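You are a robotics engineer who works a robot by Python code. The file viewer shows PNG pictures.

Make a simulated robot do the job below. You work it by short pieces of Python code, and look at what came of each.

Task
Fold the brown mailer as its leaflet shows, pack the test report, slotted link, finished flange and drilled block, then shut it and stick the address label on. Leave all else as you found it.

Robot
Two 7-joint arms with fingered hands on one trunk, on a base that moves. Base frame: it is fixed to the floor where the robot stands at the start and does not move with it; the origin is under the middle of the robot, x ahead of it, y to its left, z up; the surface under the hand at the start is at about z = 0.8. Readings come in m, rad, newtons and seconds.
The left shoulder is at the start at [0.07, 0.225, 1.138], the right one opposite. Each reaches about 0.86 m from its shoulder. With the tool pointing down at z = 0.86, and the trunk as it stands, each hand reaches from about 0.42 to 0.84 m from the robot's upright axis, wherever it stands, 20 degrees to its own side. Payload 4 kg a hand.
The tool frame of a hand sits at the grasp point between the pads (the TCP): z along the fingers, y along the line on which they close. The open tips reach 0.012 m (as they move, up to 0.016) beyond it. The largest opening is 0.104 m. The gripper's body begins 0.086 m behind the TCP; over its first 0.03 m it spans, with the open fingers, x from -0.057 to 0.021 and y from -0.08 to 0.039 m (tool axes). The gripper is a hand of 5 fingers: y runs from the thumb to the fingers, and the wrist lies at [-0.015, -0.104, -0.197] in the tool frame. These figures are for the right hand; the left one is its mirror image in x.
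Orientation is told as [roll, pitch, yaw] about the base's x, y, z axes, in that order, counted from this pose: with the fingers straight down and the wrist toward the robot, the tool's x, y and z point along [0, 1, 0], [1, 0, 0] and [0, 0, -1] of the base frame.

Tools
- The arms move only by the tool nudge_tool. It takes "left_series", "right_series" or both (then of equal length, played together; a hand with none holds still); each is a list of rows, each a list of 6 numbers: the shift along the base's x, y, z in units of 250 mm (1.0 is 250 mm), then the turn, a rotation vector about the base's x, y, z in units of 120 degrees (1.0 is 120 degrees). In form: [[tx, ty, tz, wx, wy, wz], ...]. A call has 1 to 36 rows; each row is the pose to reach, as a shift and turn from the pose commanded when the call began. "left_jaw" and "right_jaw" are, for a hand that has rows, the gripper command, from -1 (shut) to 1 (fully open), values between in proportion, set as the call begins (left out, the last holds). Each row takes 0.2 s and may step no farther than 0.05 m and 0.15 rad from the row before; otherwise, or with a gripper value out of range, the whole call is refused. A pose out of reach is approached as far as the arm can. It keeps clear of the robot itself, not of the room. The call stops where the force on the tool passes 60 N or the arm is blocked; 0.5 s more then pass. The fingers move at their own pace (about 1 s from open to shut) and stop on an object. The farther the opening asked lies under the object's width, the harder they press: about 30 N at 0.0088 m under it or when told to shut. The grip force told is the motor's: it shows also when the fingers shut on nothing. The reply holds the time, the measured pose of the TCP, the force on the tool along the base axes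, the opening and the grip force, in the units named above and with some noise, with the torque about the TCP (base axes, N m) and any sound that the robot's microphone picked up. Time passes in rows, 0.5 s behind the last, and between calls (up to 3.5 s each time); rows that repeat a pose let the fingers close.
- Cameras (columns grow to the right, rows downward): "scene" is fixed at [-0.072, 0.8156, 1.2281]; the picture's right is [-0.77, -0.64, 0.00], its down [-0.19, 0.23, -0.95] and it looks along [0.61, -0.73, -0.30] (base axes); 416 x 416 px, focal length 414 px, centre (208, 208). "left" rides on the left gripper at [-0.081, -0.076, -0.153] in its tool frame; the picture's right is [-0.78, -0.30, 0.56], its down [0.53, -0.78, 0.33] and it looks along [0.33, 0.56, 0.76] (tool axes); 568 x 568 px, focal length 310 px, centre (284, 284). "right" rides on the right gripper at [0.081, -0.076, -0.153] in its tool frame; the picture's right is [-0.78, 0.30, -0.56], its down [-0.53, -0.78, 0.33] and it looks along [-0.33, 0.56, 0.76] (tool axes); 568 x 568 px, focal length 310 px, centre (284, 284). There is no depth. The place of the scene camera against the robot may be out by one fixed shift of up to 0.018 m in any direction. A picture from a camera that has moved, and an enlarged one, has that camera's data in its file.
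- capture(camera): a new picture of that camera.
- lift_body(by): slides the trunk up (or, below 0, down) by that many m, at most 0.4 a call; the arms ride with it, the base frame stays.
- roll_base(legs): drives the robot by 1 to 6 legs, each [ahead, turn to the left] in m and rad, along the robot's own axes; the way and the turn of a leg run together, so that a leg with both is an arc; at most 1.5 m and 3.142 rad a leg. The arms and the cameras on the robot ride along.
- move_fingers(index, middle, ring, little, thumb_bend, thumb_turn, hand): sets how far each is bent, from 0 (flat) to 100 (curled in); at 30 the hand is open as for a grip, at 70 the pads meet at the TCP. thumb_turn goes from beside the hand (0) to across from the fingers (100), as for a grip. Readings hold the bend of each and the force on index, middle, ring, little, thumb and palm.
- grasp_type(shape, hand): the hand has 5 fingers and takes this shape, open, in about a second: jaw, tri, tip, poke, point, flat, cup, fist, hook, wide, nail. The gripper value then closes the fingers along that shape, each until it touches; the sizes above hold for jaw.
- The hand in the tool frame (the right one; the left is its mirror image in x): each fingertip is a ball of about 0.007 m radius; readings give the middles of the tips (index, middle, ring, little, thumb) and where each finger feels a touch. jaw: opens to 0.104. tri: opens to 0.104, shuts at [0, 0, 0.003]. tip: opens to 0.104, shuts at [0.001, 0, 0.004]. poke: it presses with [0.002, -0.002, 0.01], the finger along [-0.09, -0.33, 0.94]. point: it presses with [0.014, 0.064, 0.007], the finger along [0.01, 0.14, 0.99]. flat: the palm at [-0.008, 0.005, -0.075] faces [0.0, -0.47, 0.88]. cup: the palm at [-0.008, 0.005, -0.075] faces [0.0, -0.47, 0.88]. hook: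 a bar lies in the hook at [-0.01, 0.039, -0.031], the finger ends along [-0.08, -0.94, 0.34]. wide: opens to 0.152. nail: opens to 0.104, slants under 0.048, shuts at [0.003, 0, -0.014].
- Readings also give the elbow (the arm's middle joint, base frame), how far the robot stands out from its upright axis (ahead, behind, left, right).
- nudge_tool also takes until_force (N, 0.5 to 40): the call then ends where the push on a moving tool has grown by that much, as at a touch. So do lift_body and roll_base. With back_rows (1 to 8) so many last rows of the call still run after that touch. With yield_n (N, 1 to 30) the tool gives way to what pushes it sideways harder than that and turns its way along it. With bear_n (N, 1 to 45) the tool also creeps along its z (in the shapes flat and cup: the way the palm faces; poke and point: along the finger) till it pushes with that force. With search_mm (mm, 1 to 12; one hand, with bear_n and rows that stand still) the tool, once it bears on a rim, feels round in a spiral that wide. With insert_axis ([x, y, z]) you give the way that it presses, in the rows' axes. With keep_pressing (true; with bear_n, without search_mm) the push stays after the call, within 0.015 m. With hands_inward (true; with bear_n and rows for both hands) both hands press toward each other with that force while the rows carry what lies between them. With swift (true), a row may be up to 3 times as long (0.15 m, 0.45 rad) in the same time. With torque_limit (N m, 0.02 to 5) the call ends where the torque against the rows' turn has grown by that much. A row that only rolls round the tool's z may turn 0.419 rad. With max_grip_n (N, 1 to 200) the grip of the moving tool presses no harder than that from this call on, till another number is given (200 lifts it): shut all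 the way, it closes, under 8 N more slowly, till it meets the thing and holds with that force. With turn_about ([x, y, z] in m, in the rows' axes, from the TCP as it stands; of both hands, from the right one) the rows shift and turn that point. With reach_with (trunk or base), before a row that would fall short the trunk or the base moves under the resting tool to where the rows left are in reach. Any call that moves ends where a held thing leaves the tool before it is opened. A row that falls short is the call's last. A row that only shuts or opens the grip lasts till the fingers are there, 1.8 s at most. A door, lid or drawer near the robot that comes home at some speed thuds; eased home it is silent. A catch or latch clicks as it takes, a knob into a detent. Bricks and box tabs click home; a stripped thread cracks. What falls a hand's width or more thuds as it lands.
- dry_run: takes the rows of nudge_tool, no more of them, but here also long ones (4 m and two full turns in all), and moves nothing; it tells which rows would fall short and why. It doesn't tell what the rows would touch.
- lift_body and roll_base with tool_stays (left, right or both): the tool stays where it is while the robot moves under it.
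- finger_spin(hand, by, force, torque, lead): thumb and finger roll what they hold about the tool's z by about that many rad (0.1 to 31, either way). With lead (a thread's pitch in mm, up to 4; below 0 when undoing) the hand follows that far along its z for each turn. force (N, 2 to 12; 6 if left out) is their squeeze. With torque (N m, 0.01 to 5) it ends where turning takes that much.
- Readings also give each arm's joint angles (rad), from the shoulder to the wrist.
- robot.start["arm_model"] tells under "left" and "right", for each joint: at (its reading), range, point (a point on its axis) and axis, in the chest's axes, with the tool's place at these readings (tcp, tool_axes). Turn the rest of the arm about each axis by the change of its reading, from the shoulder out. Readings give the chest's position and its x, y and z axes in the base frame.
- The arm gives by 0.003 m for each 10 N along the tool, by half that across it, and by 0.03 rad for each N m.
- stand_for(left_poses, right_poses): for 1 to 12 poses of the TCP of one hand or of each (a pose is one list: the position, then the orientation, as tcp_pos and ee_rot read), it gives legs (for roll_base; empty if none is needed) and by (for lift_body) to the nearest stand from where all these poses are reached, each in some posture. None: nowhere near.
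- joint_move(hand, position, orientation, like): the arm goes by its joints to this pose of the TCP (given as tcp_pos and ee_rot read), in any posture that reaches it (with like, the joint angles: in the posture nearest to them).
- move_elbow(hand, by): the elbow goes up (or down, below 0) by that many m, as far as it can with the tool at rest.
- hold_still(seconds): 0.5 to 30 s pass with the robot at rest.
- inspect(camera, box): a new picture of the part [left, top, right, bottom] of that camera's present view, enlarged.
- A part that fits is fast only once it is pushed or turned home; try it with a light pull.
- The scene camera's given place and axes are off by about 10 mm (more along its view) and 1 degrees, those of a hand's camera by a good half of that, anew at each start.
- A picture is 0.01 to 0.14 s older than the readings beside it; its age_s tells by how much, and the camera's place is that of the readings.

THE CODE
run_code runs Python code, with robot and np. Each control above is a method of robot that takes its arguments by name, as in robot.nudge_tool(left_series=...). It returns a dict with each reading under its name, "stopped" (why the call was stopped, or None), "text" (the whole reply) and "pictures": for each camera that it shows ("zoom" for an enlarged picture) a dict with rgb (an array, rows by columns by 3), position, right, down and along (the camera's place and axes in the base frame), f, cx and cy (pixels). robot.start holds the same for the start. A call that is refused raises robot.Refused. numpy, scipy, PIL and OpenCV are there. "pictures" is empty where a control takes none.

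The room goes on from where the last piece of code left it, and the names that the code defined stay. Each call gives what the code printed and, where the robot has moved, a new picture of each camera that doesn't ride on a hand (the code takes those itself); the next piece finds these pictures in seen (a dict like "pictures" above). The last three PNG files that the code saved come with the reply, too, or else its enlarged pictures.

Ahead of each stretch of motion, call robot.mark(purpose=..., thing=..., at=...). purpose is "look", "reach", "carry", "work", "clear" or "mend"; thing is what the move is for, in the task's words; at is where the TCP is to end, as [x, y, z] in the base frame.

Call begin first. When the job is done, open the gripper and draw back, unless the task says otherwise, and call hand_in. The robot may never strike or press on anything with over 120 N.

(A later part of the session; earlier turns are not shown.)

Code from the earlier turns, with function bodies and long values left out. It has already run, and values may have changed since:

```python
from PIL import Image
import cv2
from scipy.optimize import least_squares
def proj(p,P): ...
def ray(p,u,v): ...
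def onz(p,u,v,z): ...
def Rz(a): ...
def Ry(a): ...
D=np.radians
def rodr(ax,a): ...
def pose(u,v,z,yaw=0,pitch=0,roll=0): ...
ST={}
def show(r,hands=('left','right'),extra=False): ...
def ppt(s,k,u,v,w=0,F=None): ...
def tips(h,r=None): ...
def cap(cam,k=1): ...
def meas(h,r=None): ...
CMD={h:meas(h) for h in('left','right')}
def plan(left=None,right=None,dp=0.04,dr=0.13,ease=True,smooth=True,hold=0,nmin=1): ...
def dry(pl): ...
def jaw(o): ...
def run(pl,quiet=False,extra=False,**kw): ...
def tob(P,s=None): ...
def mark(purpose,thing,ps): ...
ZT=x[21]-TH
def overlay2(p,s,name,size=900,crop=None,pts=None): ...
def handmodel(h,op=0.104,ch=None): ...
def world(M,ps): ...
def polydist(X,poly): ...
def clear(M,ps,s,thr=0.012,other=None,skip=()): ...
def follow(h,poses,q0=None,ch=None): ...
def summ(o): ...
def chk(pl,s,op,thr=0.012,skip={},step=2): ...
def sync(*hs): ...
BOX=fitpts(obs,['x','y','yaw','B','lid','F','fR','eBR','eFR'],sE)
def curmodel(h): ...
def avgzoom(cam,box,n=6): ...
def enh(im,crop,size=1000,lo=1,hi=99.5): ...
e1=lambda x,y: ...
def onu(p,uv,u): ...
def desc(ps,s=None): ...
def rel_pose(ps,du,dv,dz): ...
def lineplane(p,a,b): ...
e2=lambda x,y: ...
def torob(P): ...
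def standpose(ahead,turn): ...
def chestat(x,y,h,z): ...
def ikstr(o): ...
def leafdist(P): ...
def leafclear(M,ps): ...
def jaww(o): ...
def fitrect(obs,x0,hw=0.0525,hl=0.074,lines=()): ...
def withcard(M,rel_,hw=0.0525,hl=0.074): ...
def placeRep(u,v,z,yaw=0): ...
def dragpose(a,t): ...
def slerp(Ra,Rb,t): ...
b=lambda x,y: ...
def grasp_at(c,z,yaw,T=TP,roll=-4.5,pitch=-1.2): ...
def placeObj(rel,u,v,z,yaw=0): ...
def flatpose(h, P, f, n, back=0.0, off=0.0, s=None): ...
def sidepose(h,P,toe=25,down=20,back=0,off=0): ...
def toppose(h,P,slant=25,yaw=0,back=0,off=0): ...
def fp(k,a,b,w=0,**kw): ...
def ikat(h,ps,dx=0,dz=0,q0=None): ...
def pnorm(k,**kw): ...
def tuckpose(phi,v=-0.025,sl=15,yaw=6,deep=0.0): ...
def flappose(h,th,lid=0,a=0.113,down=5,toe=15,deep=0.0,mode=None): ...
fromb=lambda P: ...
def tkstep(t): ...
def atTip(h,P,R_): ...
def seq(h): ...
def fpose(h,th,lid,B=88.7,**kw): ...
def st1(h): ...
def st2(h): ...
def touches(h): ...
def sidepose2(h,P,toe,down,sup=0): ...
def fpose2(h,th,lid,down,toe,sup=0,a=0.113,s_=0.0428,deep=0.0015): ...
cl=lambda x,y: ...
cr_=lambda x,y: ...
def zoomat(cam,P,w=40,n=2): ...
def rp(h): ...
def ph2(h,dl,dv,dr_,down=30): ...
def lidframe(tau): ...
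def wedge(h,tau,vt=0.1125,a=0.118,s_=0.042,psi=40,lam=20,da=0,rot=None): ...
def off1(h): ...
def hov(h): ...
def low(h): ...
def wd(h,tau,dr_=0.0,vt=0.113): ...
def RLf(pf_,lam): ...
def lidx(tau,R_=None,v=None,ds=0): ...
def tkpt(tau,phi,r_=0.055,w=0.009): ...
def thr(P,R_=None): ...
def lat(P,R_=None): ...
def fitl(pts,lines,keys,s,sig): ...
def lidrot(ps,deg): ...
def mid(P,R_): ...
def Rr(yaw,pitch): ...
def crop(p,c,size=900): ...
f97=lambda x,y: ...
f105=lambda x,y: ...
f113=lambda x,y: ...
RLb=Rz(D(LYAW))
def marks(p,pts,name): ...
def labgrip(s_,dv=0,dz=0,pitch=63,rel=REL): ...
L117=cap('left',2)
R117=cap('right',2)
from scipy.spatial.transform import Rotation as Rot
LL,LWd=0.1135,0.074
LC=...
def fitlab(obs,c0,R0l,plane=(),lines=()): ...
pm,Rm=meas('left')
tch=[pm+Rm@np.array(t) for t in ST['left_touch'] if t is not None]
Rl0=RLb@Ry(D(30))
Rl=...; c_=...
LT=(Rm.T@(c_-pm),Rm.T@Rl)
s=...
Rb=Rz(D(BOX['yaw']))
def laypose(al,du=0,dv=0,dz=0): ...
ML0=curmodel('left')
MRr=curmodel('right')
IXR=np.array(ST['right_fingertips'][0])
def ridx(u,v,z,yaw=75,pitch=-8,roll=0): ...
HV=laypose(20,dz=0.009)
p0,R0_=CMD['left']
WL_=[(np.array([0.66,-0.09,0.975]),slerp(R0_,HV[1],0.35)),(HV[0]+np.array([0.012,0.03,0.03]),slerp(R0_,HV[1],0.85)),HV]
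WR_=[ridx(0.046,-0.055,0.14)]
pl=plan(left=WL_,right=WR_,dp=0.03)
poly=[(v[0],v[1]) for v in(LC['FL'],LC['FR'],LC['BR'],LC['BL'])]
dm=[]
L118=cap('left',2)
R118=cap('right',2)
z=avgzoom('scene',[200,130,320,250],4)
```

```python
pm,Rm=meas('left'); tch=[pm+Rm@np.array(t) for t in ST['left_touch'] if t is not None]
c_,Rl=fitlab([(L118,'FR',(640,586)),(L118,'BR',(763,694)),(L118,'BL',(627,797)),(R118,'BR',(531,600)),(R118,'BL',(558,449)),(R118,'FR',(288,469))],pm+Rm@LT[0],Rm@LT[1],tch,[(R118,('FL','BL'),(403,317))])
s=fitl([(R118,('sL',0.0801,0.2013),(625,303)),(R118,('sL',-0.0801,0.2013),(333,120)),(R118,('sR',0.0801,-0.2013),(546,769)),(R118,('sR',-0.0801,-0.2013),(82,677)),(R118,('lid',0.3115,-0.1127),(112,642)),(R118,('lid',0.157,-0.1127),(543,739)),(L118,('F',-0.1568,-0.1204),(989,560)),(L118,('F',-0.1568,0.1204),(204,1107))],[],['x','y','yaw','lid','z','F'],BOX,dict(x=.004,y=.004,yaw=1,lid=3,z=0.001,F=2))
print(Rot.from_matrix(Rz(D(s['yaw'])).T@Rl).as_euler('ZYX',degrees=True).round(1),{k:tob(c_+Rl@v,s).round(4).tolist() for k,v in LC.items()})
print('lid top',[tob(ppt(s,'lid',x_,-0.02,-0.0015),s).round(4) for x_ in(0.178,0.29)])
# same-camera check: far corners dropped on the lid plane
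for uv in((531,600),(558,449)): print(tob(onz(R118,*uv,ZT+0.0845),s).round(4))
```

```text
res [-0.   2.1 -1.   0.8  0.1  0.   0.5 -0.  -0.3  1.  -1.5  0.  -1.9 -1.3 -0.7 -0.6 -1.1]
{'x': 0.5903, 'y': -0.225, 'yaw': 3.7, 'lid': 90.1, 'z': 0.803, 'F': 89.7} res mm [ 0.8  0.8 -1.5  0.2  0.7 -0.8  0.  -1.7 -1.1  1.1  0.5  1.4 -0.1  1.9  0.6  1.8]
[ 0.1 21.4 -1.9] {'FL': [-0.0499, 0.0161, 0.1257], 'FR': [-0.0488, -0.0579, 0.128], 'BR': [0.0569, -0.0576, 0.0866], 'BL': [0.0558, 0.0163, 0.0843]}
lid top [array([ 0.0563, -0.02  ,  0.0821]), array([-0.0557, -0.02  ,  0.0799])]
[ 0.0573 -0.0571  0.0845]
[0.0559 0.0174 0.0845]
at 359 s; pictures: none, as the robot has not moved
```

```python
p0,R0_=CMD['left']; pin=p0+R0_@np.array([0,0,0.003])
r_=rodr(Rl[:,0],D(1.9))@rodr(Rl[:,1],D(-0.8)); LD=(pin+r_@(p0-pin)+np.array([0,0.0005,-0.0055]),r_@R0_)
pl=plan(left=[LD],right=[ridx(0.045,-0.026,0.118),ridx(0.044,-0.021,0.102)],dp=0.02)
chk(pl,BOX,{'left':ML0,'right':MRr},0.01,step=2)
mark('carry','address label',LD)
r=run(pl)
W_=[ridx(0.044,-0.021,z_) for z_ in(0.099,0.097,0.095,0.093,0.091)]
mark('work','address label: pin its far end',W_[-1])
r=run({'right':W_},until_force=1.5)
print(touches('right'),touches('left'))
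L119=cap('left',2); R119=cap('right',2)
Image.fromarray(L119['rgb'].astype(np.uint8)).save('a.png'); Image.fromarray(R119['rgb'].astype(np.uint8)).save('b.png')
z=avgzoom('scene',[215,145,305,235],4); enh(z['rgb'],(0,0,z['rgb'].shape[1],z['rgb'].shape[0]),1000).save('c.png')
```

```text
left 3 rows ('margin 0.40 err 0.0000 step 0.04', array([ 0.03, -0.  , -0.96,  1.35,  1.  ,  0.95, -1.17]), array([ 0.08,  0.03, -1.03,  1.33,  1.06,  1.  , -1.19]))
right 3 rows ('margin 0.79 err 0.0000 step 0.03', array([ 0.95,  0.62, -1.05,  1.46,  1.37, -1.21, -0.64]), array([ 0.94,  0.58, -1.11,  1.42,  1.34, -1.14, -0.64]))
  err left [-0.9 -0.4 -1. ] 0.5
  err right [-0.5 -0.6 -0.9] 0.2
t 360.0 stopped: None
  left p [ 0.5522 -0.2516  0.9181] rpy [ 26.6 -70.6 -28.4] F [0.3, 0.0, -0.9] T [-0.01, 0.0, 0.03] op 0.0001 g 9.7 ff [5.8, 0.6, 1.2, 0.0, 7.5, 0.0]
  right p [ 0.6319 -0.2862  0.911 ] rpy [ 0.2  8.  78.7] F [-0.4, -0.1, 0.4] T [-0.02, -0.03, 0.03] op 0.0712 g 0.0 ff [0.0, 0.0, 0.1, 0.0, 0.1, 0.0]
   left_touch : [[-0.0059, -0.0005, 0.0046], [0.0094, -0.0019, 0.0029], [0.0265, -0.0053, -0.0001], None, [0.0017, -0.0013, 0.0017]]
   left joints allow a turn about the tool's z of : [1.396, -0.349]
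   right joints allow a turn about the tool's z of : [2.269, -1.571]
  >> ["left joints allow a turn about the tool's z of: [1.396, -0.349]", "right joints allow a turn about the tool's z of: [2.269, -1.571]"]
  resync right 0.005 0.005
t 361.3 stopped: stopped in row 4 (right hand): the force on the tool changed by as much as was asked; the commanded pose now lies on the row's line, as far along as the tool got
  right p [ 0.6321 -0.2861  0.9058] rpy [ 0.2  7.9 78.7] F [0.5, 0.1, 1.2] T [0.02, -0.01, -0.07] op 0.0711 g 0.0 ff [0.8, 0.1, 0.1, 0.0, 0.0, 0.0]
   left_touch : [[-0.0057, 0.0002, 0.0032], [0.01, -0.0026, 0.0025], [0.0263, -0.0052, -0.0001], None, [0.0009, -0.0008, 0.0032]]
   right_touch : [[0.0098, 0.0453, 0.0113], None, None, None, None]
   right joints allow a turn about the tool's z of : [2.269, -1.571]
  >> ["right joints allow a turn about the tool's z of: [2.269, -1.571]", "stopped in row 4 (right hand): the force on the tool changed by as much as was asked; the commanded pose now lies on the row's line, as far along as the tool got"]
{'idx': [0.0398, -0.0185, 0.0885]} {'idx': [-0.0371, -0.0292, 0.1166], 'mid': [-0.0367, -0.0133, 0.1165], 'ring': [-0.0381, 0.0034, 0.1172], 'thumb': [-0.0366, -0.0226, 0.1166]}
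at 361 s; pictures: scene, a.png, b.png, c.png
```

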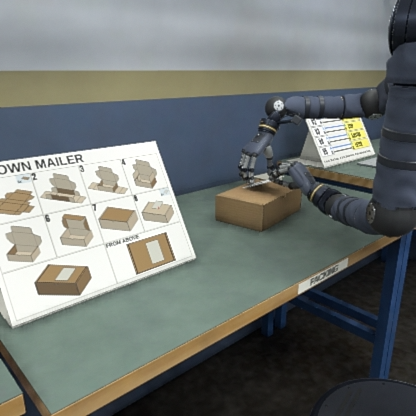

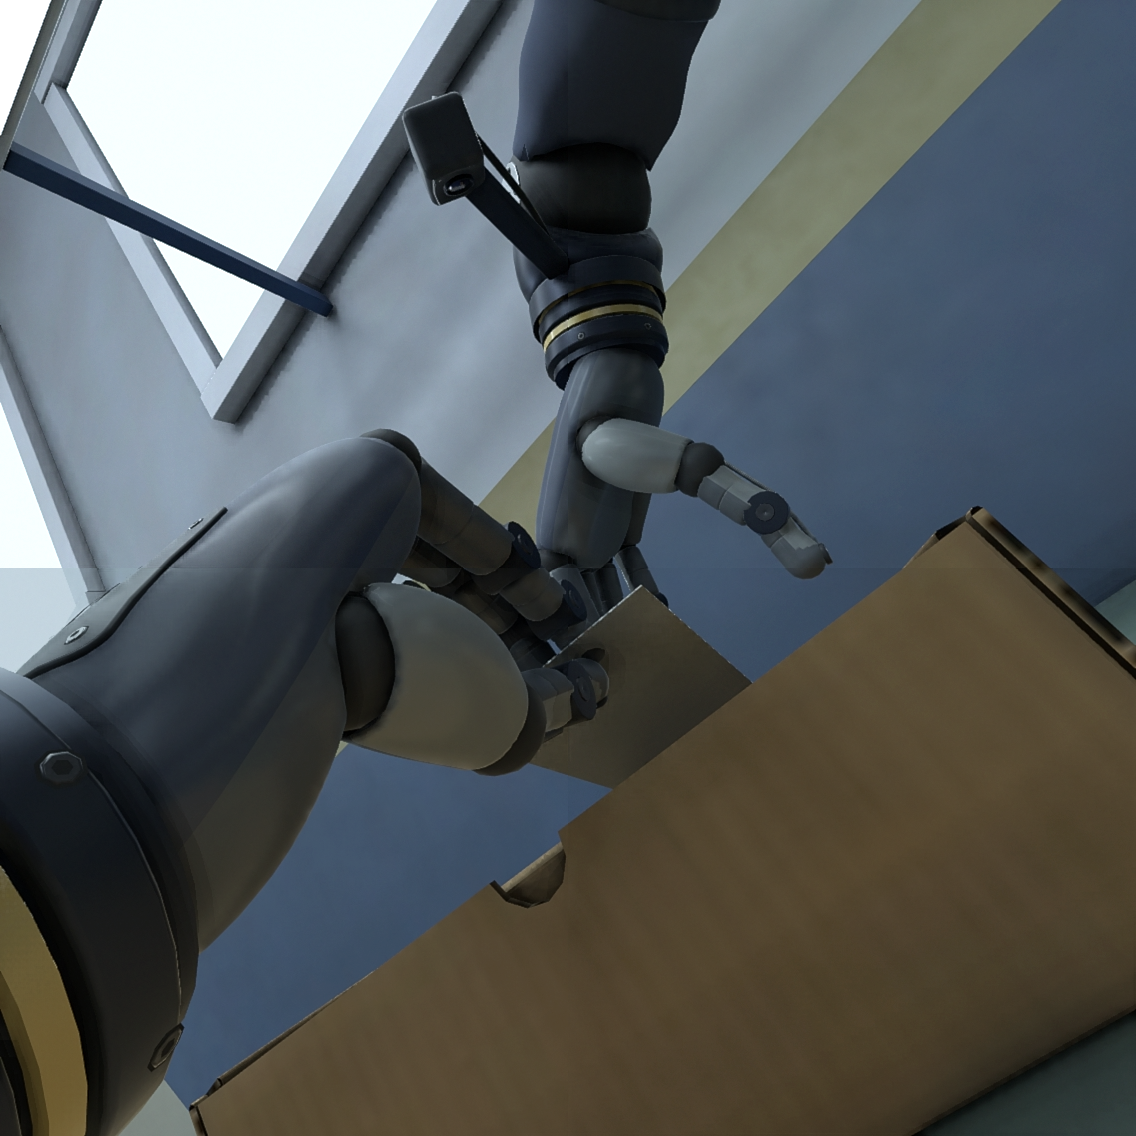

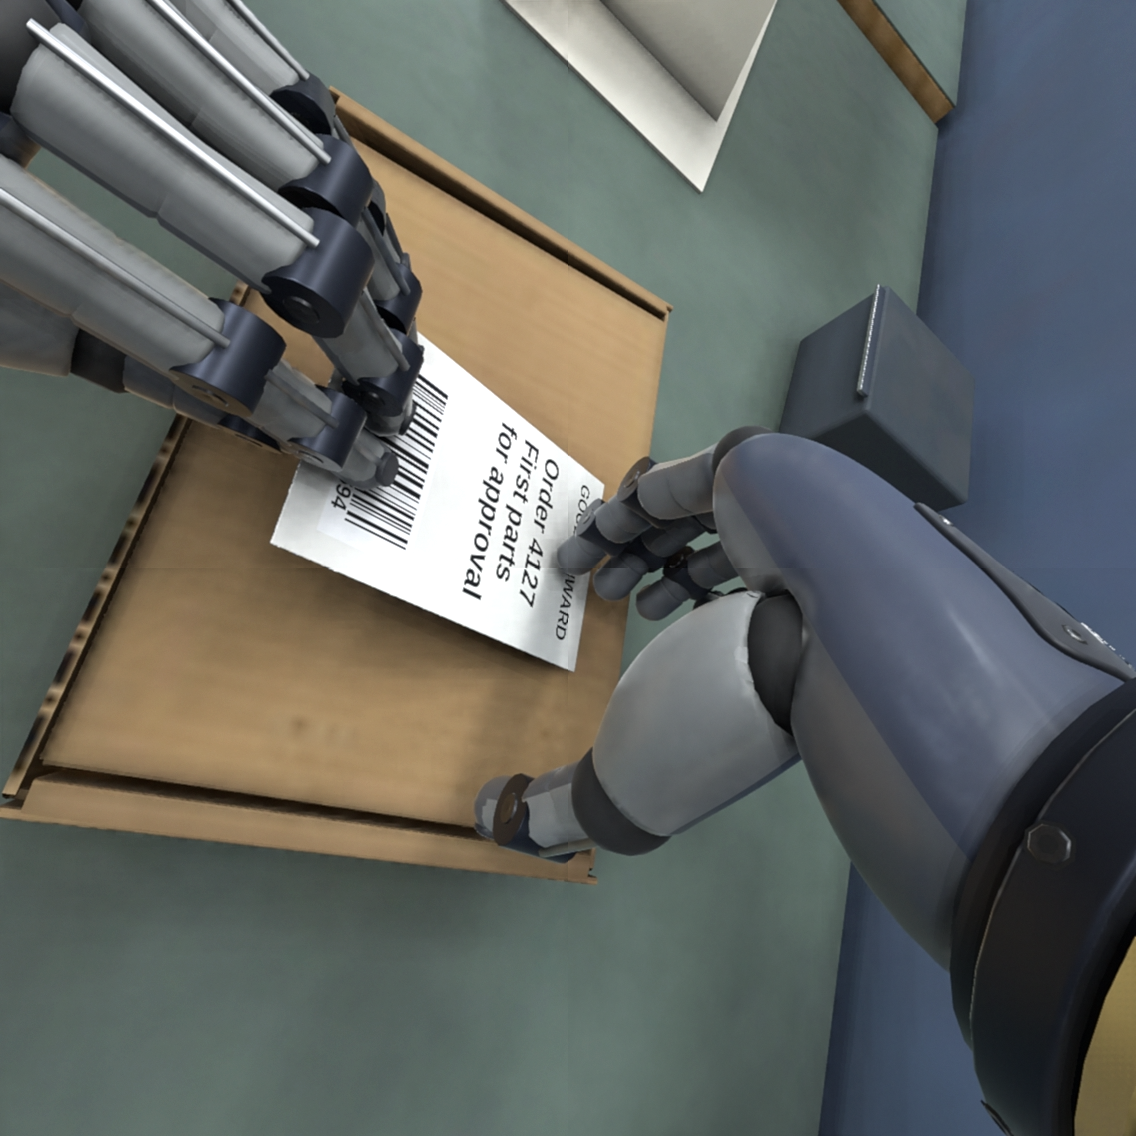

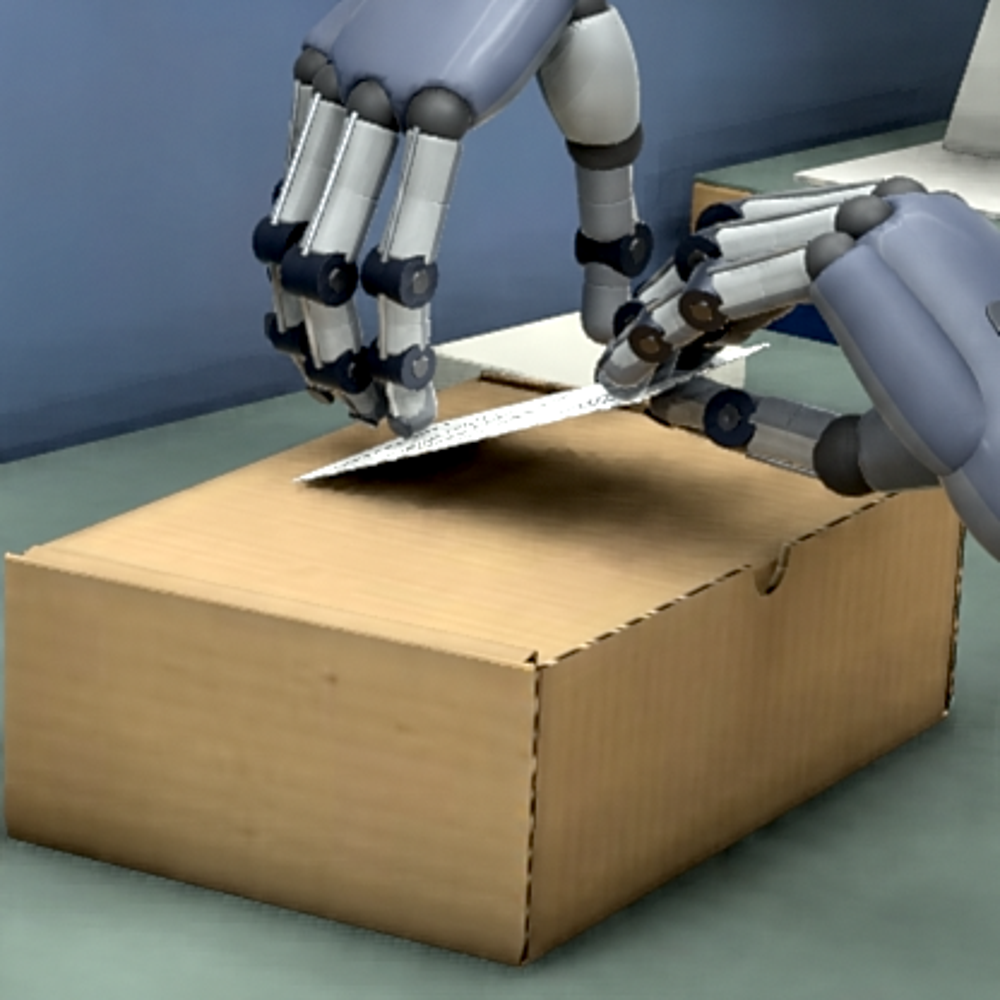

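```python
THL=np.array([0,-0.012,0.003])
def lth(u,v,z,yaw=-25,pitch=38):
    R_=Rb@pose(0,0,0,yaw,pitch)[1]; return fromb([u,v,z])-R_@THL,R_
p0,R0_=CMD['left']; ax_=Rb@Ry(D(20))@np.array([1.,0,0]); LH=lth(-0.05,0.07,0.105)
first=[(p0,R0_),(p0-0.008*ax_,R0_),(p0-0.02*ax_,R0_),(p0-0.033*ax_,R0_)]
_c=CMD['left']; CMD['left']=first[-1]
rest=plan(left=[(p0-0.045*ax_+Rb@np.array([0,0.04,0.008]),slerp(R0_,LH[1],0.4)),LH],dp=0.025)['left']; CMD['left']=_c
pl={'left':first+rest}
chk(pl,BOX,{'left':0.008,'right':MRr},0.008,step=1); dry(pl)
```

```text
left 11 rows ('margin 0.41 err 0.0000 step 0.36', array([ 0.03,  0.01, -0.97,  1.34,  0.98,  0.95, -1.16]), array([ 0.39,  0.61, -1.25,  1.97,  2.45,  0.79, -1.76]))
every row is in reach
left fingertips at the last pose, as now bent (base frame): [[0.546, -0.17, 0.914], [0.55, -0.154, 0.913], [0.552, -0.138, 0.914], [0.553, -0.121, 0.924], [0.538, -0.161, 0.908]]
at 361 s; pictures: scene
```

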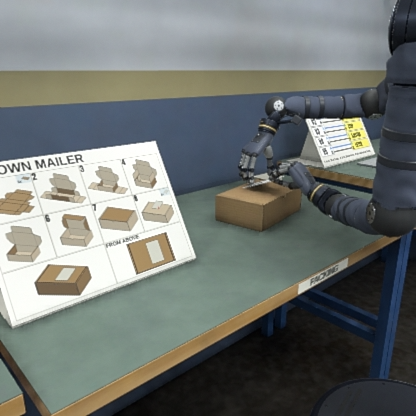

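```python
mark('work','address label: pin its far end',CMD['right'])
r=run({'right':[CMD['right']]*2},bear_n=2.5,keep_pressing=True)
mark('clear','address label',first[-1])
r=run({'left':first},left_jaw=jaw(0.008))
show(r,('right',),False); print(touches('right'),touches('left'))
L120=cap('left',2); R120=cap('right',2)
Image.fromarray(R120['rgb'].astype(np.uint8)).save('b.png')
z=avgzoom('scene',[215,145,305,235],4); enh(z['rgb'],(0,0,z['rgb'].shape[1],z['rgb'].shape[0]),1000).save('c.png')
```

```text
resync right 0.0004 0.001
t 362.0 stopped: None
  right p [ 0.6324 -0.2861  0.9055] rpy [ 0.2  7.9 78.7] F [1.2, -0.4, 1.4] T [0.07, -0.01, -0.02] op 0.0709 g 0.1 ff [1.6, 0.1, 0.1, 0.0, 0.1, 0.1]
   left_touch : [[-0.0062, 0.0, 0.0032], [0.0105, -0.0028, 0.0015], [0.0263, -0.0052, -0.0005], None, [0.0006, -0.0019, 0.0034]]
   right_touch : [[0.01, 0.0462, 0.0116], None, None, None, None]
   right joints allow a turn about the tool's z of : [2.269, -1.571]
  >> ["right joints allow a turn about the tool's z of: [2.269, -1.571]"]
  err left [-0.9 -1.  -1.6] 0.3
t 363.9 stopped: None
  left p [ 0.5213 -0.2541  0.9288] rpy [ 26.9 -70.6 -28.5] F [0.7, -1.0, 0.4] T [-0.01, -0.01, -0.03] op 0.0078 g 0.1 ff [0.1, 0.0, 0.1, 0.0, 0.0, 0.0]
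   left joints allow a turn about the tool's z of : [1.222, -0.349]
  >> ["left joints allow a turn about the tool's z of: [1.222, -0.349]"]
t 363.9 stopped: None
  right p [ 0.6332 -0.2865  0.9036] rpy [ 0.2  8.  78.7] F [-0.2, 0.0, 0.7] T [0.01, -0.01, 0.03] op 0.0709 g 0.0 ff [0.0, 0.0, 0.0, 0.0, 0.0, 0.0]
   left joints allow a turn about the tool's z of : [1.222, -0.349]
{} {}
at 364 s; pictures: scene, b.png, c.png
```

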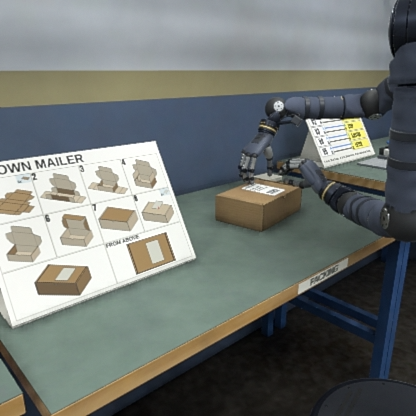

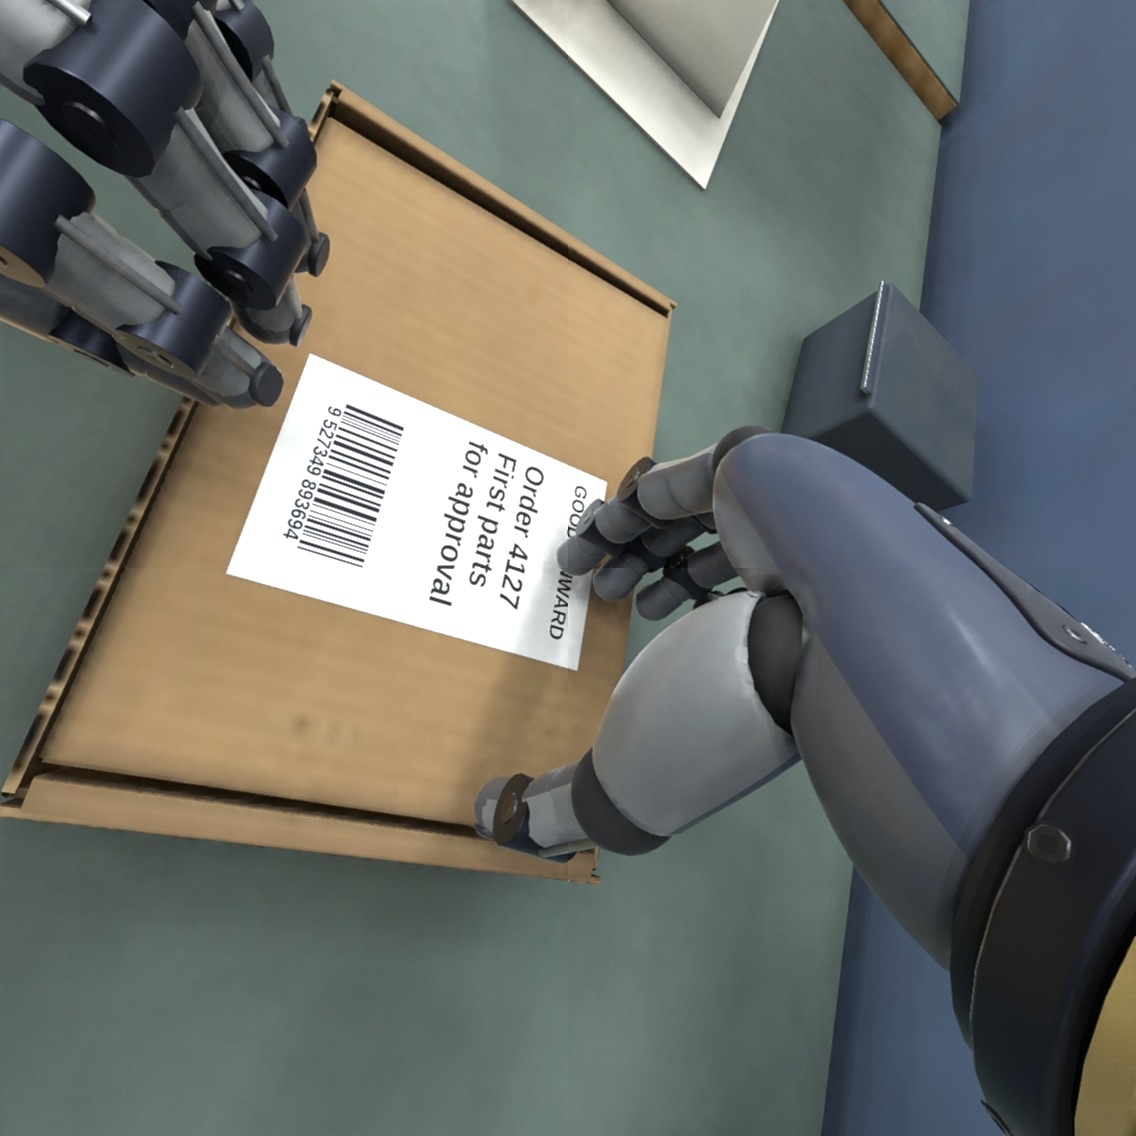

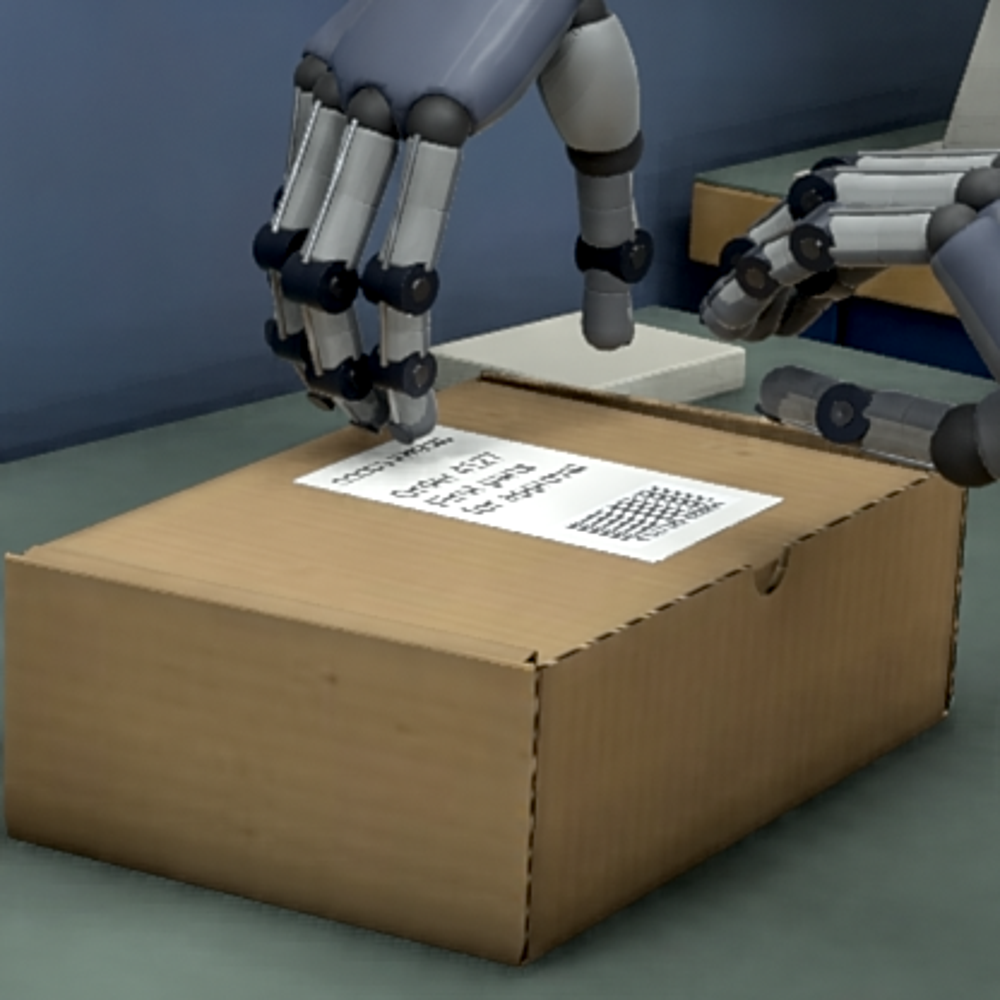

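```python
def labmeas(p,lab,box):
    # label corners in box coordinates via a homography on the lid's own corners (order FL,FR,BR,BL)
    Hm=cv2.getPerspectiveTransform(np.float32(box),np.float32([[-0.0775,0.1135],[-0.0775,-0.1135],[0.0775,-0.1135],[0.0775,0.1135]]))
    q_=cv2.perspectiveTransform(np.float32([lab]),Hm)[0]; d=(q_[2]+q_[3]-q_[0]-q_[1]); print(q_.round(4).tolist(),'centre',q_.mean(0).round(4),'turn',np.degrees(np.arctan2(d[1],d[0])).round(1))
print([tob(onz(R120,*uv,ZT+z_)).round(4).tolist() for uv,z_ in(((310,353),0.080),((227,573),0.080),((578,670),0.082),((607,482),0.082))])
CMD['right']=meas('right')
LH=lth(-0.05,0.07,0.094,yaw=-32); p0,R0_=CMD['left']
pl=plan(left=[(p0+Rb@np.array([0.0,0.05,0.002]),slerp(R0_,LH[1],0.5)),LH],right=[ridx(0.02,-0.02,0.097),ridx(-0.008,-0.018,0.092)],dp=0.025)
chk(pl,BOX,{'left':0.008,'right':MRr},0.004,step=1); dry(pl)
```

```text
[[-0.0558, 0.0184, 0.08], [-0.0551, -0.0567, 0.08], [0.0583, -0.0555, 0.082], [0.0575, 0.0198, 0.082]]
left 8 rows ('margin 0.45 err 0.0000 step 0.39', array([-0.07,  0.07, -0.95,  1.52,  1.01,  0.86, -1.24]), array([ 0.51,  0.67, -1.37,  1.92,  2.42,  0.66, -1.63]))
right 8 rows ('margin 0.86 err 0.0000 step 0.04', array([ 0.91,  0.57, -1.09,  1.42,  1.32, -1.15, -0.65]), array([ 0.87,  0.67, -1.15,  1.63,  1.27, -1.09, -0.5 ]))
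every row is in reach
left fingertips at the last pose, as now bent (base frame): [[0.549, -0.174, 0.906], [0.556, -0.159, 0.907], [0.562, -0.144, 0.909], [0.564, -0.128, 0.92], [0.536, -0.16, 0.894]]
right fingertips at the last pose, as now bent (base frame): [[0.582, -0.244, 0.891], [0.598, -0.247, 0.891], [0.615, -0.249, 0.894], [0.63, -0.249, 0.908], [0.571, -0.328, 0.904]]
at 364 s; pictures: scene
```

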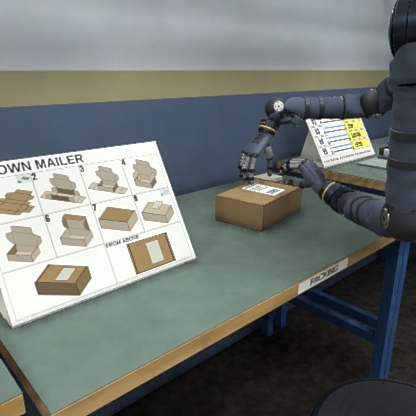

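```python
pl=plan(left=[(p0+Rb@np.array([0.0,0.05,0.002]),slerp(R0_,LH[1],0.5)),LH],right=[ridx(0.043,-0.021,0.102),ridx(0.02,-0.02,0.102),ridx(-0.008,-0.018,0.094)],dp=0.025)
mark('reach','address label: press it on',pl['right'][-1])
r=run(pl)
print([tob(t).round(4).tolist() for t in tips('right')],tob(tips('left')[4]).round(4))
W_=[lth(-0.05,0.07,z_,yaw=-32) for z_ in(0.090,0.087,0.085,0.083,0.081,0.079)]
mark('work','mailer: hold it still',W_[-1])
r=run({'left':W_},until_force=6); print(touches('left'))
p0,R0_=CMD['right']; W_=[(p0+np.array([0,0,-dz]),R0_) for dz in(0.003,0.005,0.007,0.009,0.011,0.013,0.015)]
mark('work','address label: press it on',W_[3])
r=run({'right':W_},until_force=10); print(touches('right'),touches('left'),ST['left_finger forces'])
R121=cap('right',2); L121=cap('left',2); Image.fromarray(R121['rgb'].astype(np.uint8)).save('b.png'); Image.fromarray(L121['rgb'].astype(np.uint8)).save('a.png')
```

```text
err left [ 0.  -1.  -0.2] 0.3
  err right [-1.8 -1.3 -1. ] 0.4
t 366.1 stopped: None
  left p [ 0.5424 -0.1636  0.9035] rpy [  0.1 -37.8 -28.4] F [0.6, -0.1, 0.9] T [-0.03, 0.02, 0.02] op 0.0078 g 0.0 ff [0.0, 0.0, 0.0, 0.0, 0.0, 0.0]
  right p [ 0.5786 -0.2872  0.9029] rpy [-0.1  8.4 78.6] F [0.2, 0.2, 1.1] T [0.0, 0.0, 0.0] op 0.0713 g 0.0 ff [0.0, 0.0, 0.0, 0.0, 0.0, 0.1]
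   left joints allow a turn about the tool's z of : [5.236, -1.047]
   right joints allow a turn about the tool's z of : [2.094, -2.618]
  >> ["left joints allow a turn about the tool's z of: [5.236, -1.047]", "right joints allow a turn about the tool's z of: [2.094, -2.618]"]
[[-0.0098, -0.0193, 0.0928], [0.0058, -0.024, 0.0924], [0.0236, -0.0268, 0.096], [0.0379, -0.0282, 0.1098], [-0.0262, -0.1019, 0.1061]] [-0.0496  0.0673  0.0949]
  resync left 0.0055 0.001
t 368.0 stopped: stopped in row 6 (left hand): the force on the tool changed by as much as was asked; the commanded pose now lies on the row's line, as far along as the tool got
  left p [ 0.5418 -0.1631  0.8941] rpy [ -0.1 -38.  -28.4] F [0.8, -0.3, 3.6] T [0.02, -0.03, 0.0] op 0.0083 g 0.0 ff [0.0, 0.1, 0.0, 0.0, 3.4, 0.1]
   left_touch : [None, None, None, None, [-0.0027, -0.0129, 0.0114]]
   left joints allow a turn about the tool's z of : [5.236, -1.222]
  >> ["left joints allow a turn about the tool's z of: [5.236, -1.222]", "stopped in row 6 (left hand): the force on the tool changed by as much as was asked; the commanded pose now lies on the row's line, as far along as the tool got"]
{'thumb': [-0.0483, 0.0649, 0.0773]}
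  resync right 0.0086 0.01
t 369.9 stopped: stopped in row 7 (right hand): the force on the tool changed by as much as was asked; the commanded pose now lies on the row's line, as far along as the tool got
  right p [ 0.5797 -0.2844  0.8973] rpy [-0.2  7.4 78.7] F [-1.2, -0.3, 2.5] T [0.11, -0.04, 0.03] op 0.0711 g 0.0 ff [0.0, 2.9, 0.0, 0.0, 0.1, 0.0]
   left_touch : [None, None, None, None, [-0.0038, -0.0175, 0.0125]]
   right_touch : [None, [-0.0136, 0.0426, 0.0121], None, None, None]
   right joints allow a turn about the tool's z of : [2.094, -2.618]
  >> ["right joints allow a turn about the tool's z of: [2.094, -2.618]", "stopped in row 7 (right hand): the force on the tool changed by as much as was asked; the commanded pose now lies on the row's line, as far along as the tool got"]
{'mid': [0.0097, -0.0221, 0.0799]} {'thumb': [-0.0499, 0.0646, 0.0759]} [0.0, 0.1, 0.0, 0.0, 4.8, 0.0]
at 370 s; pictures: scene, b.png, a.png
```

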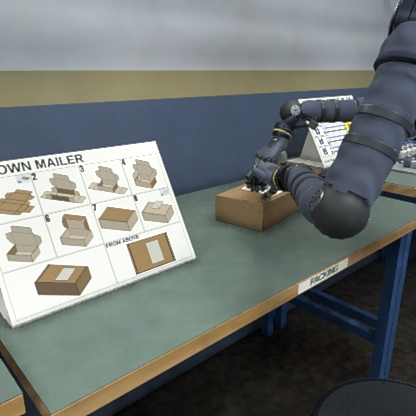

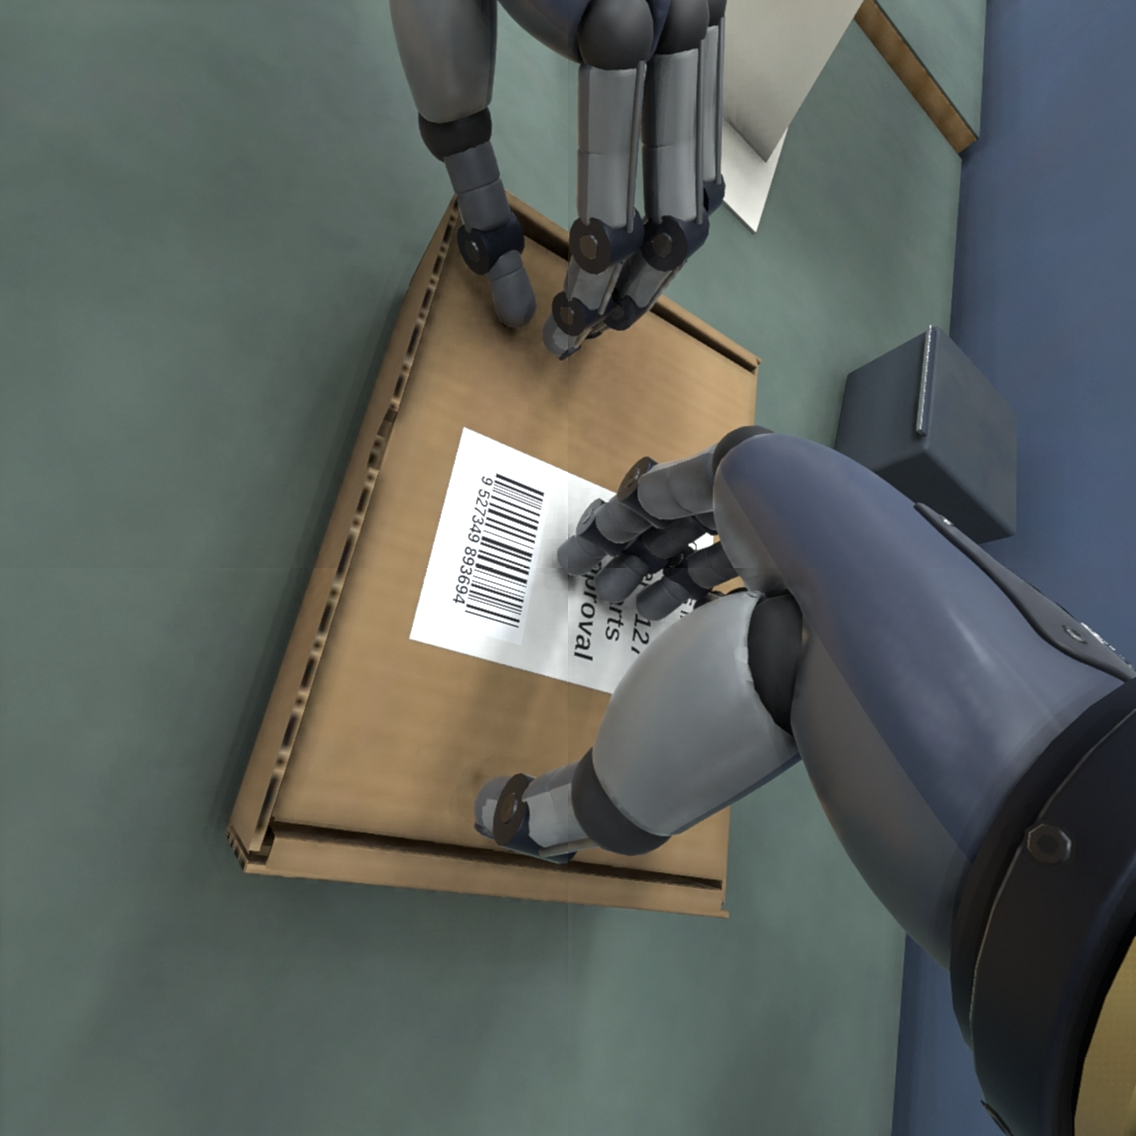

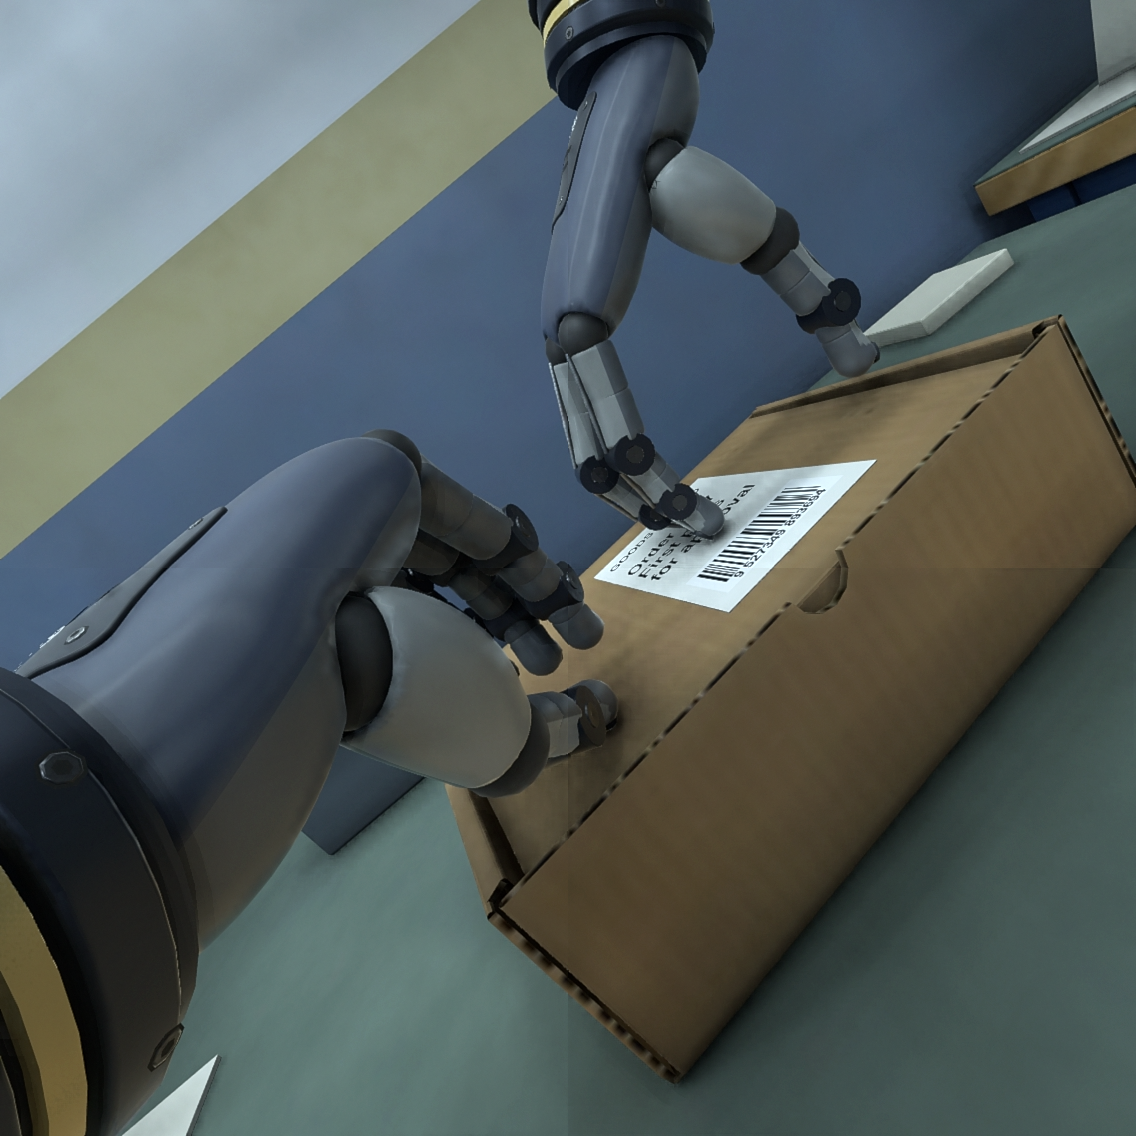

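```python
p0,R0_=CMD['right']
W_=[(p0,R0_)]*5+[(p0+Rb@np.array([-d,0,0]),R0_) for d in(0.004,0.008,0.012)]
mark('work','address label: smooth it on',W_[-1])
r=run({'right':W_},bear_n=8); print(touches('right'),touches('left'),ST['left_finger forces'])
L122=cap('left',2); R122=cap('right',2)
a=np.concatenate([L121['rgb'][400:700,560:960],L122['rgb'][400:700,560:960]],0).astype(np.uint8); Image.fromarray(a).resize((800,1200),Image.BICUBIC).save('a.png')
Image.fromarray(R122['rgb'].astype(np.uint8)).save('b.png')
```

```text
resync right 0.0036 0.011
t 372.0 stopped: None
  right p [ 0.5713 -0.285   0.8974] rpy [-0.7  7.3 78.4] F [2.9, 1.0, 8.3] T [0.34, -0.24, -0.1] op 0.0704 g 0.0 ff [0.1, 7.7, 0.0, 0.1, 0.0, 0.0]
   left_touch : [None, None, None, None, [-0.004, -0.0158, 0.0123]]
   right_touch : [None, [-0.0115, 0.0424, 0.0121], None, None, None]
   right joints allow a turn about the tool's z of : [2.094, -2.618]
  >> ["right joints allow a turn about the tool's z of: [2.094, -2.618]"]
{'mid': [-0.0005, -0.0219, 0.0803]} {'thumb': [-0.0502, 0.0649, 0.0769]} [0.0, 0.0, 0.0, 0.0, 2.4, 0.0]
at 372 s; pictures: scene, a.png, b.png
```

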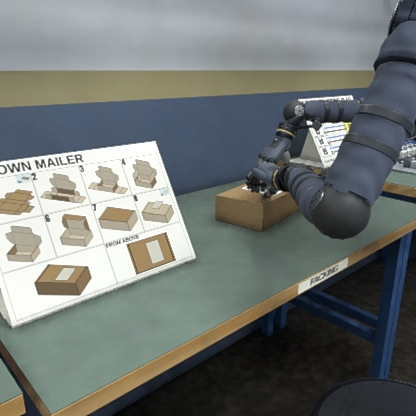

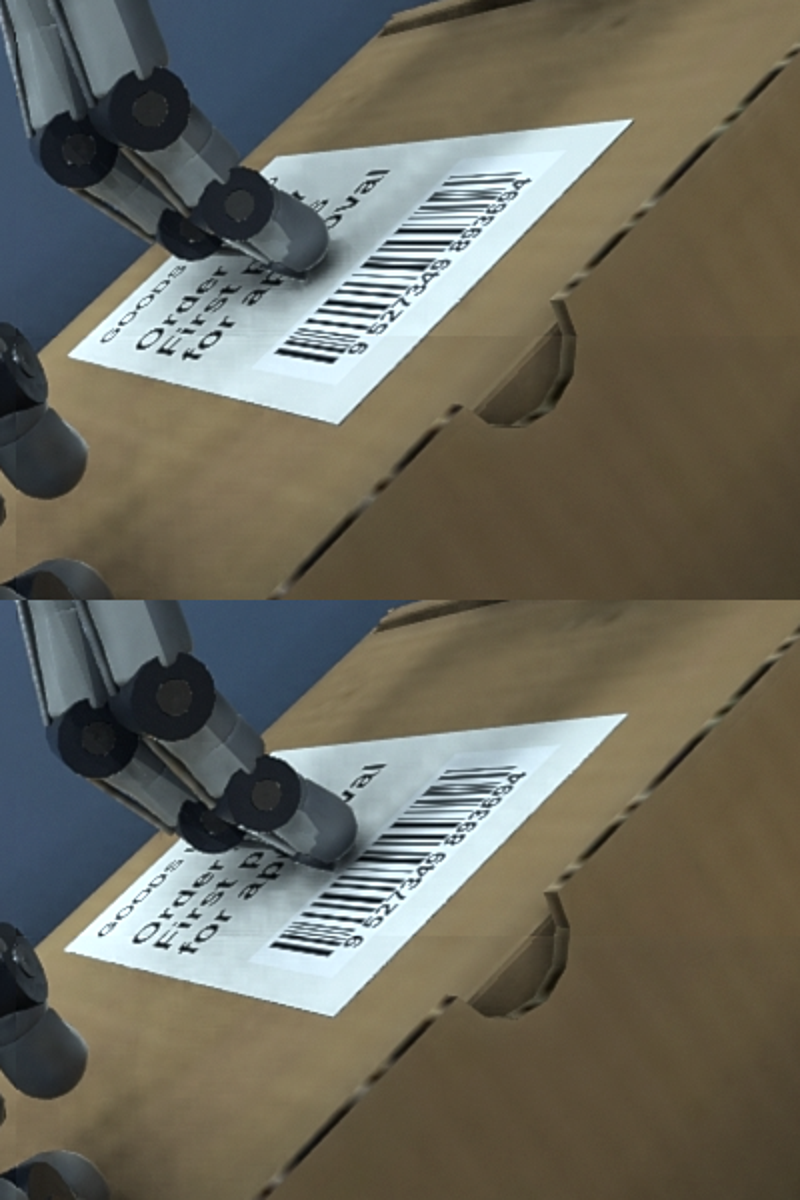

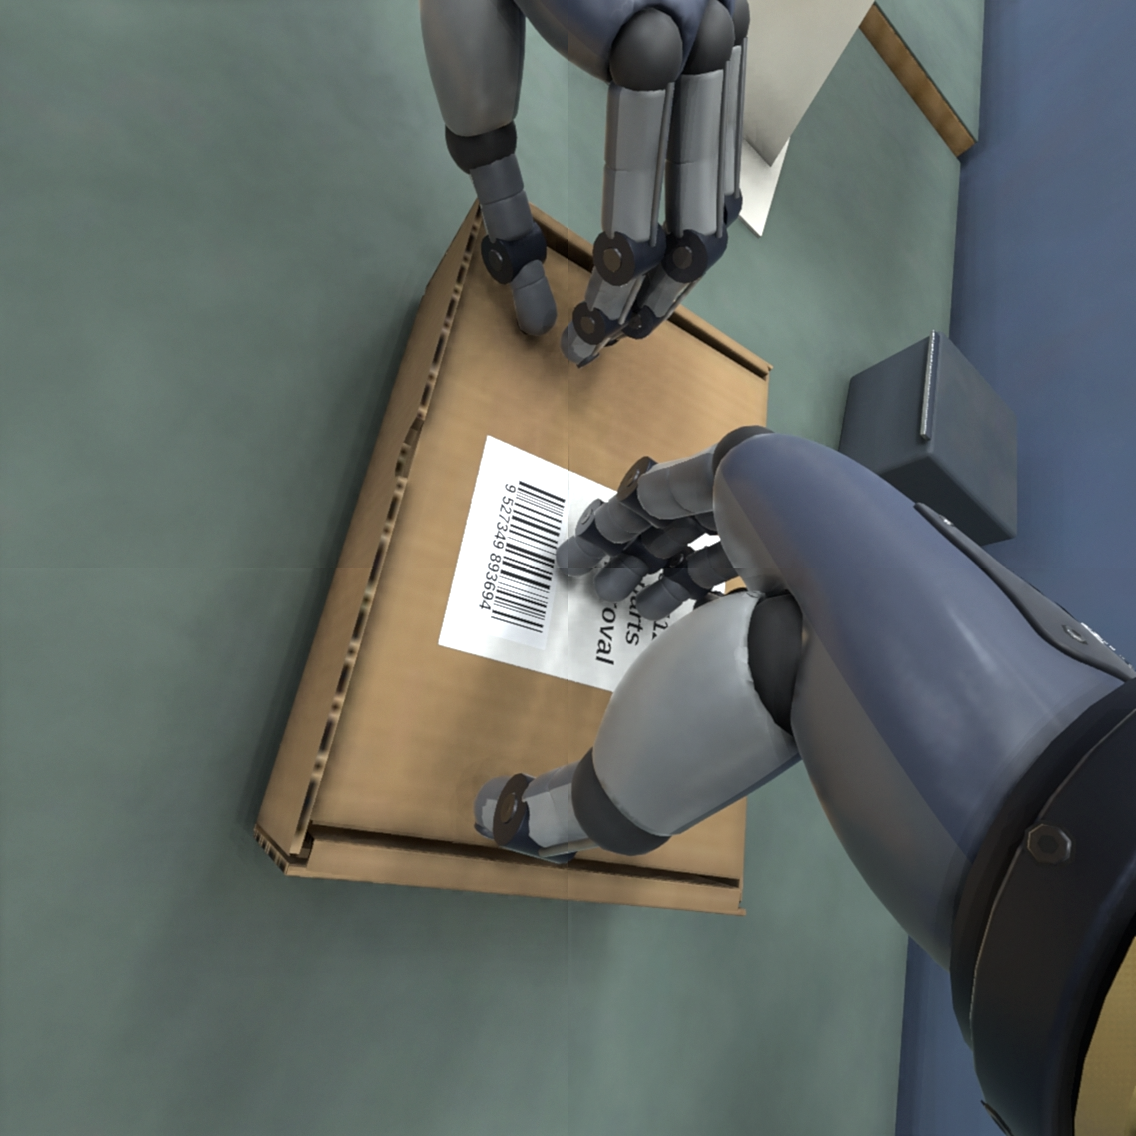

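```python
p0,R0_=CMD['right']; m0=np.array([0.0,-0.022,0]); R0c=ridx(0,0,0)[1]
def sm(u,v): return (p0+Rb@np.array([u-m0[0],v-m0[1],0.018*(u-m0[0])]),R0_)
pts=[(-0.022,-0.036),(-0.038,-0.042),(-0.040,-0.02),(-0.037,0.001),(0.0,0.005),(0.043,0.004),(0.046,-0.02),(0.043,-0.043),(0.01,-0.043)]
pl=plan(right=[sm(*q) for q in pts],dp=0.014)
print(len(pl['right'])); MLc=curmodel('left')
for ps in pl['right'][::2]: print(tob(ps[0]+ps[1]@np.array([-0.011,0.0424,0.012])).round(3),clear(MRr,ps,BOX,-0.01,(MLc,CMD['left'])))
dry(pl)
```

```text
20
[-0.006 -0.026  0.08 ] 
[-0.03  -0.039  0.08 ] 
[-0.041 -0.025  0.08 ] 
[-0.038  0.001  0.08 ] hands:mid1-idx1 16
[-0.012  0.005  0.08 ] hands:idx1-idx1 16
[0.015 0.005 0.081] hands:idx1-idx2 33
[0.041 0.004 0.081] 
[ 0.045 -0.021  0.081] 
[ 0.037 -0.044  0.081] 
[ 0.014 -0.043  0.081] 
every row is in reach
right fingertips at the last pose, as now bent (base frame): [[0.581, -0.266, 0.882], [0.598, -0.27, 0.882], [0.615, -0.271, 0.885], [0.629, -0.271, 0.898], [0.57, -0.35, 0.895]]
at 372 s; pictures: scene
```

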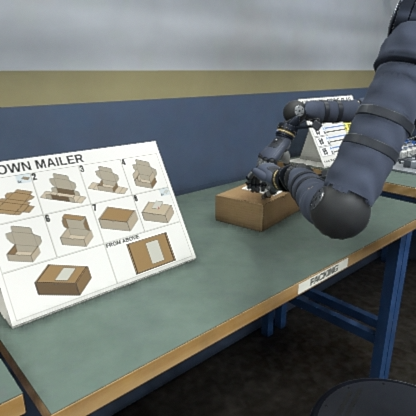

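```python
mark('work','address label: smooth it on',pl['right'][-1])
r=run(pl,bear_n=7); print(touches('right'),touches('left'),ST['left_finger forces'])
L123=cap('left',2); R123=cap('right',2)
Image.fromarray(L123['rgb'].astype(np.uint8)).save('a.png'); Image.fromarray(R123['rgb'].astype(np.uint8)).save('b.png')
```

```text
resync right 0.0046 0.013
t 376.5 stopped: None
  right p [ 0.579  -0.3072  0.8955] rpy [-0.3  7.8 78.3] F [1.0, -1.4, 4.7] T [0.21, -0.04, -0.06] op 0.0701 g 0.0 ff [3.7, 1.6, 0.1, 0.1, 0.1, 0.1]
   left_touch : [None, None, None, None, [-0.0035, -0.0157, 0.0135]]
   right_touch : [[0.009, 0.0444, 0.0105], [-0.014, 0.0399, 0.0124], None, None, None]
   right joints allow a turn about the tool's z of : [2.443, -2.618]
  >> ["right joints allow a turn about the tool's z of: [2.443, -2.618]"]
{'idx': [-0.0135, -0.0373, 0.0791], 'mid': [0.0075, -0.0479, 0.0779]} {'thumb': [-0.0485, 0.0637, 0.0754]} [0.0, 0.0, 0.0, 0.1, 1.9, 0.0]
at 377 s; pictures: scene, a.png, b.png
```

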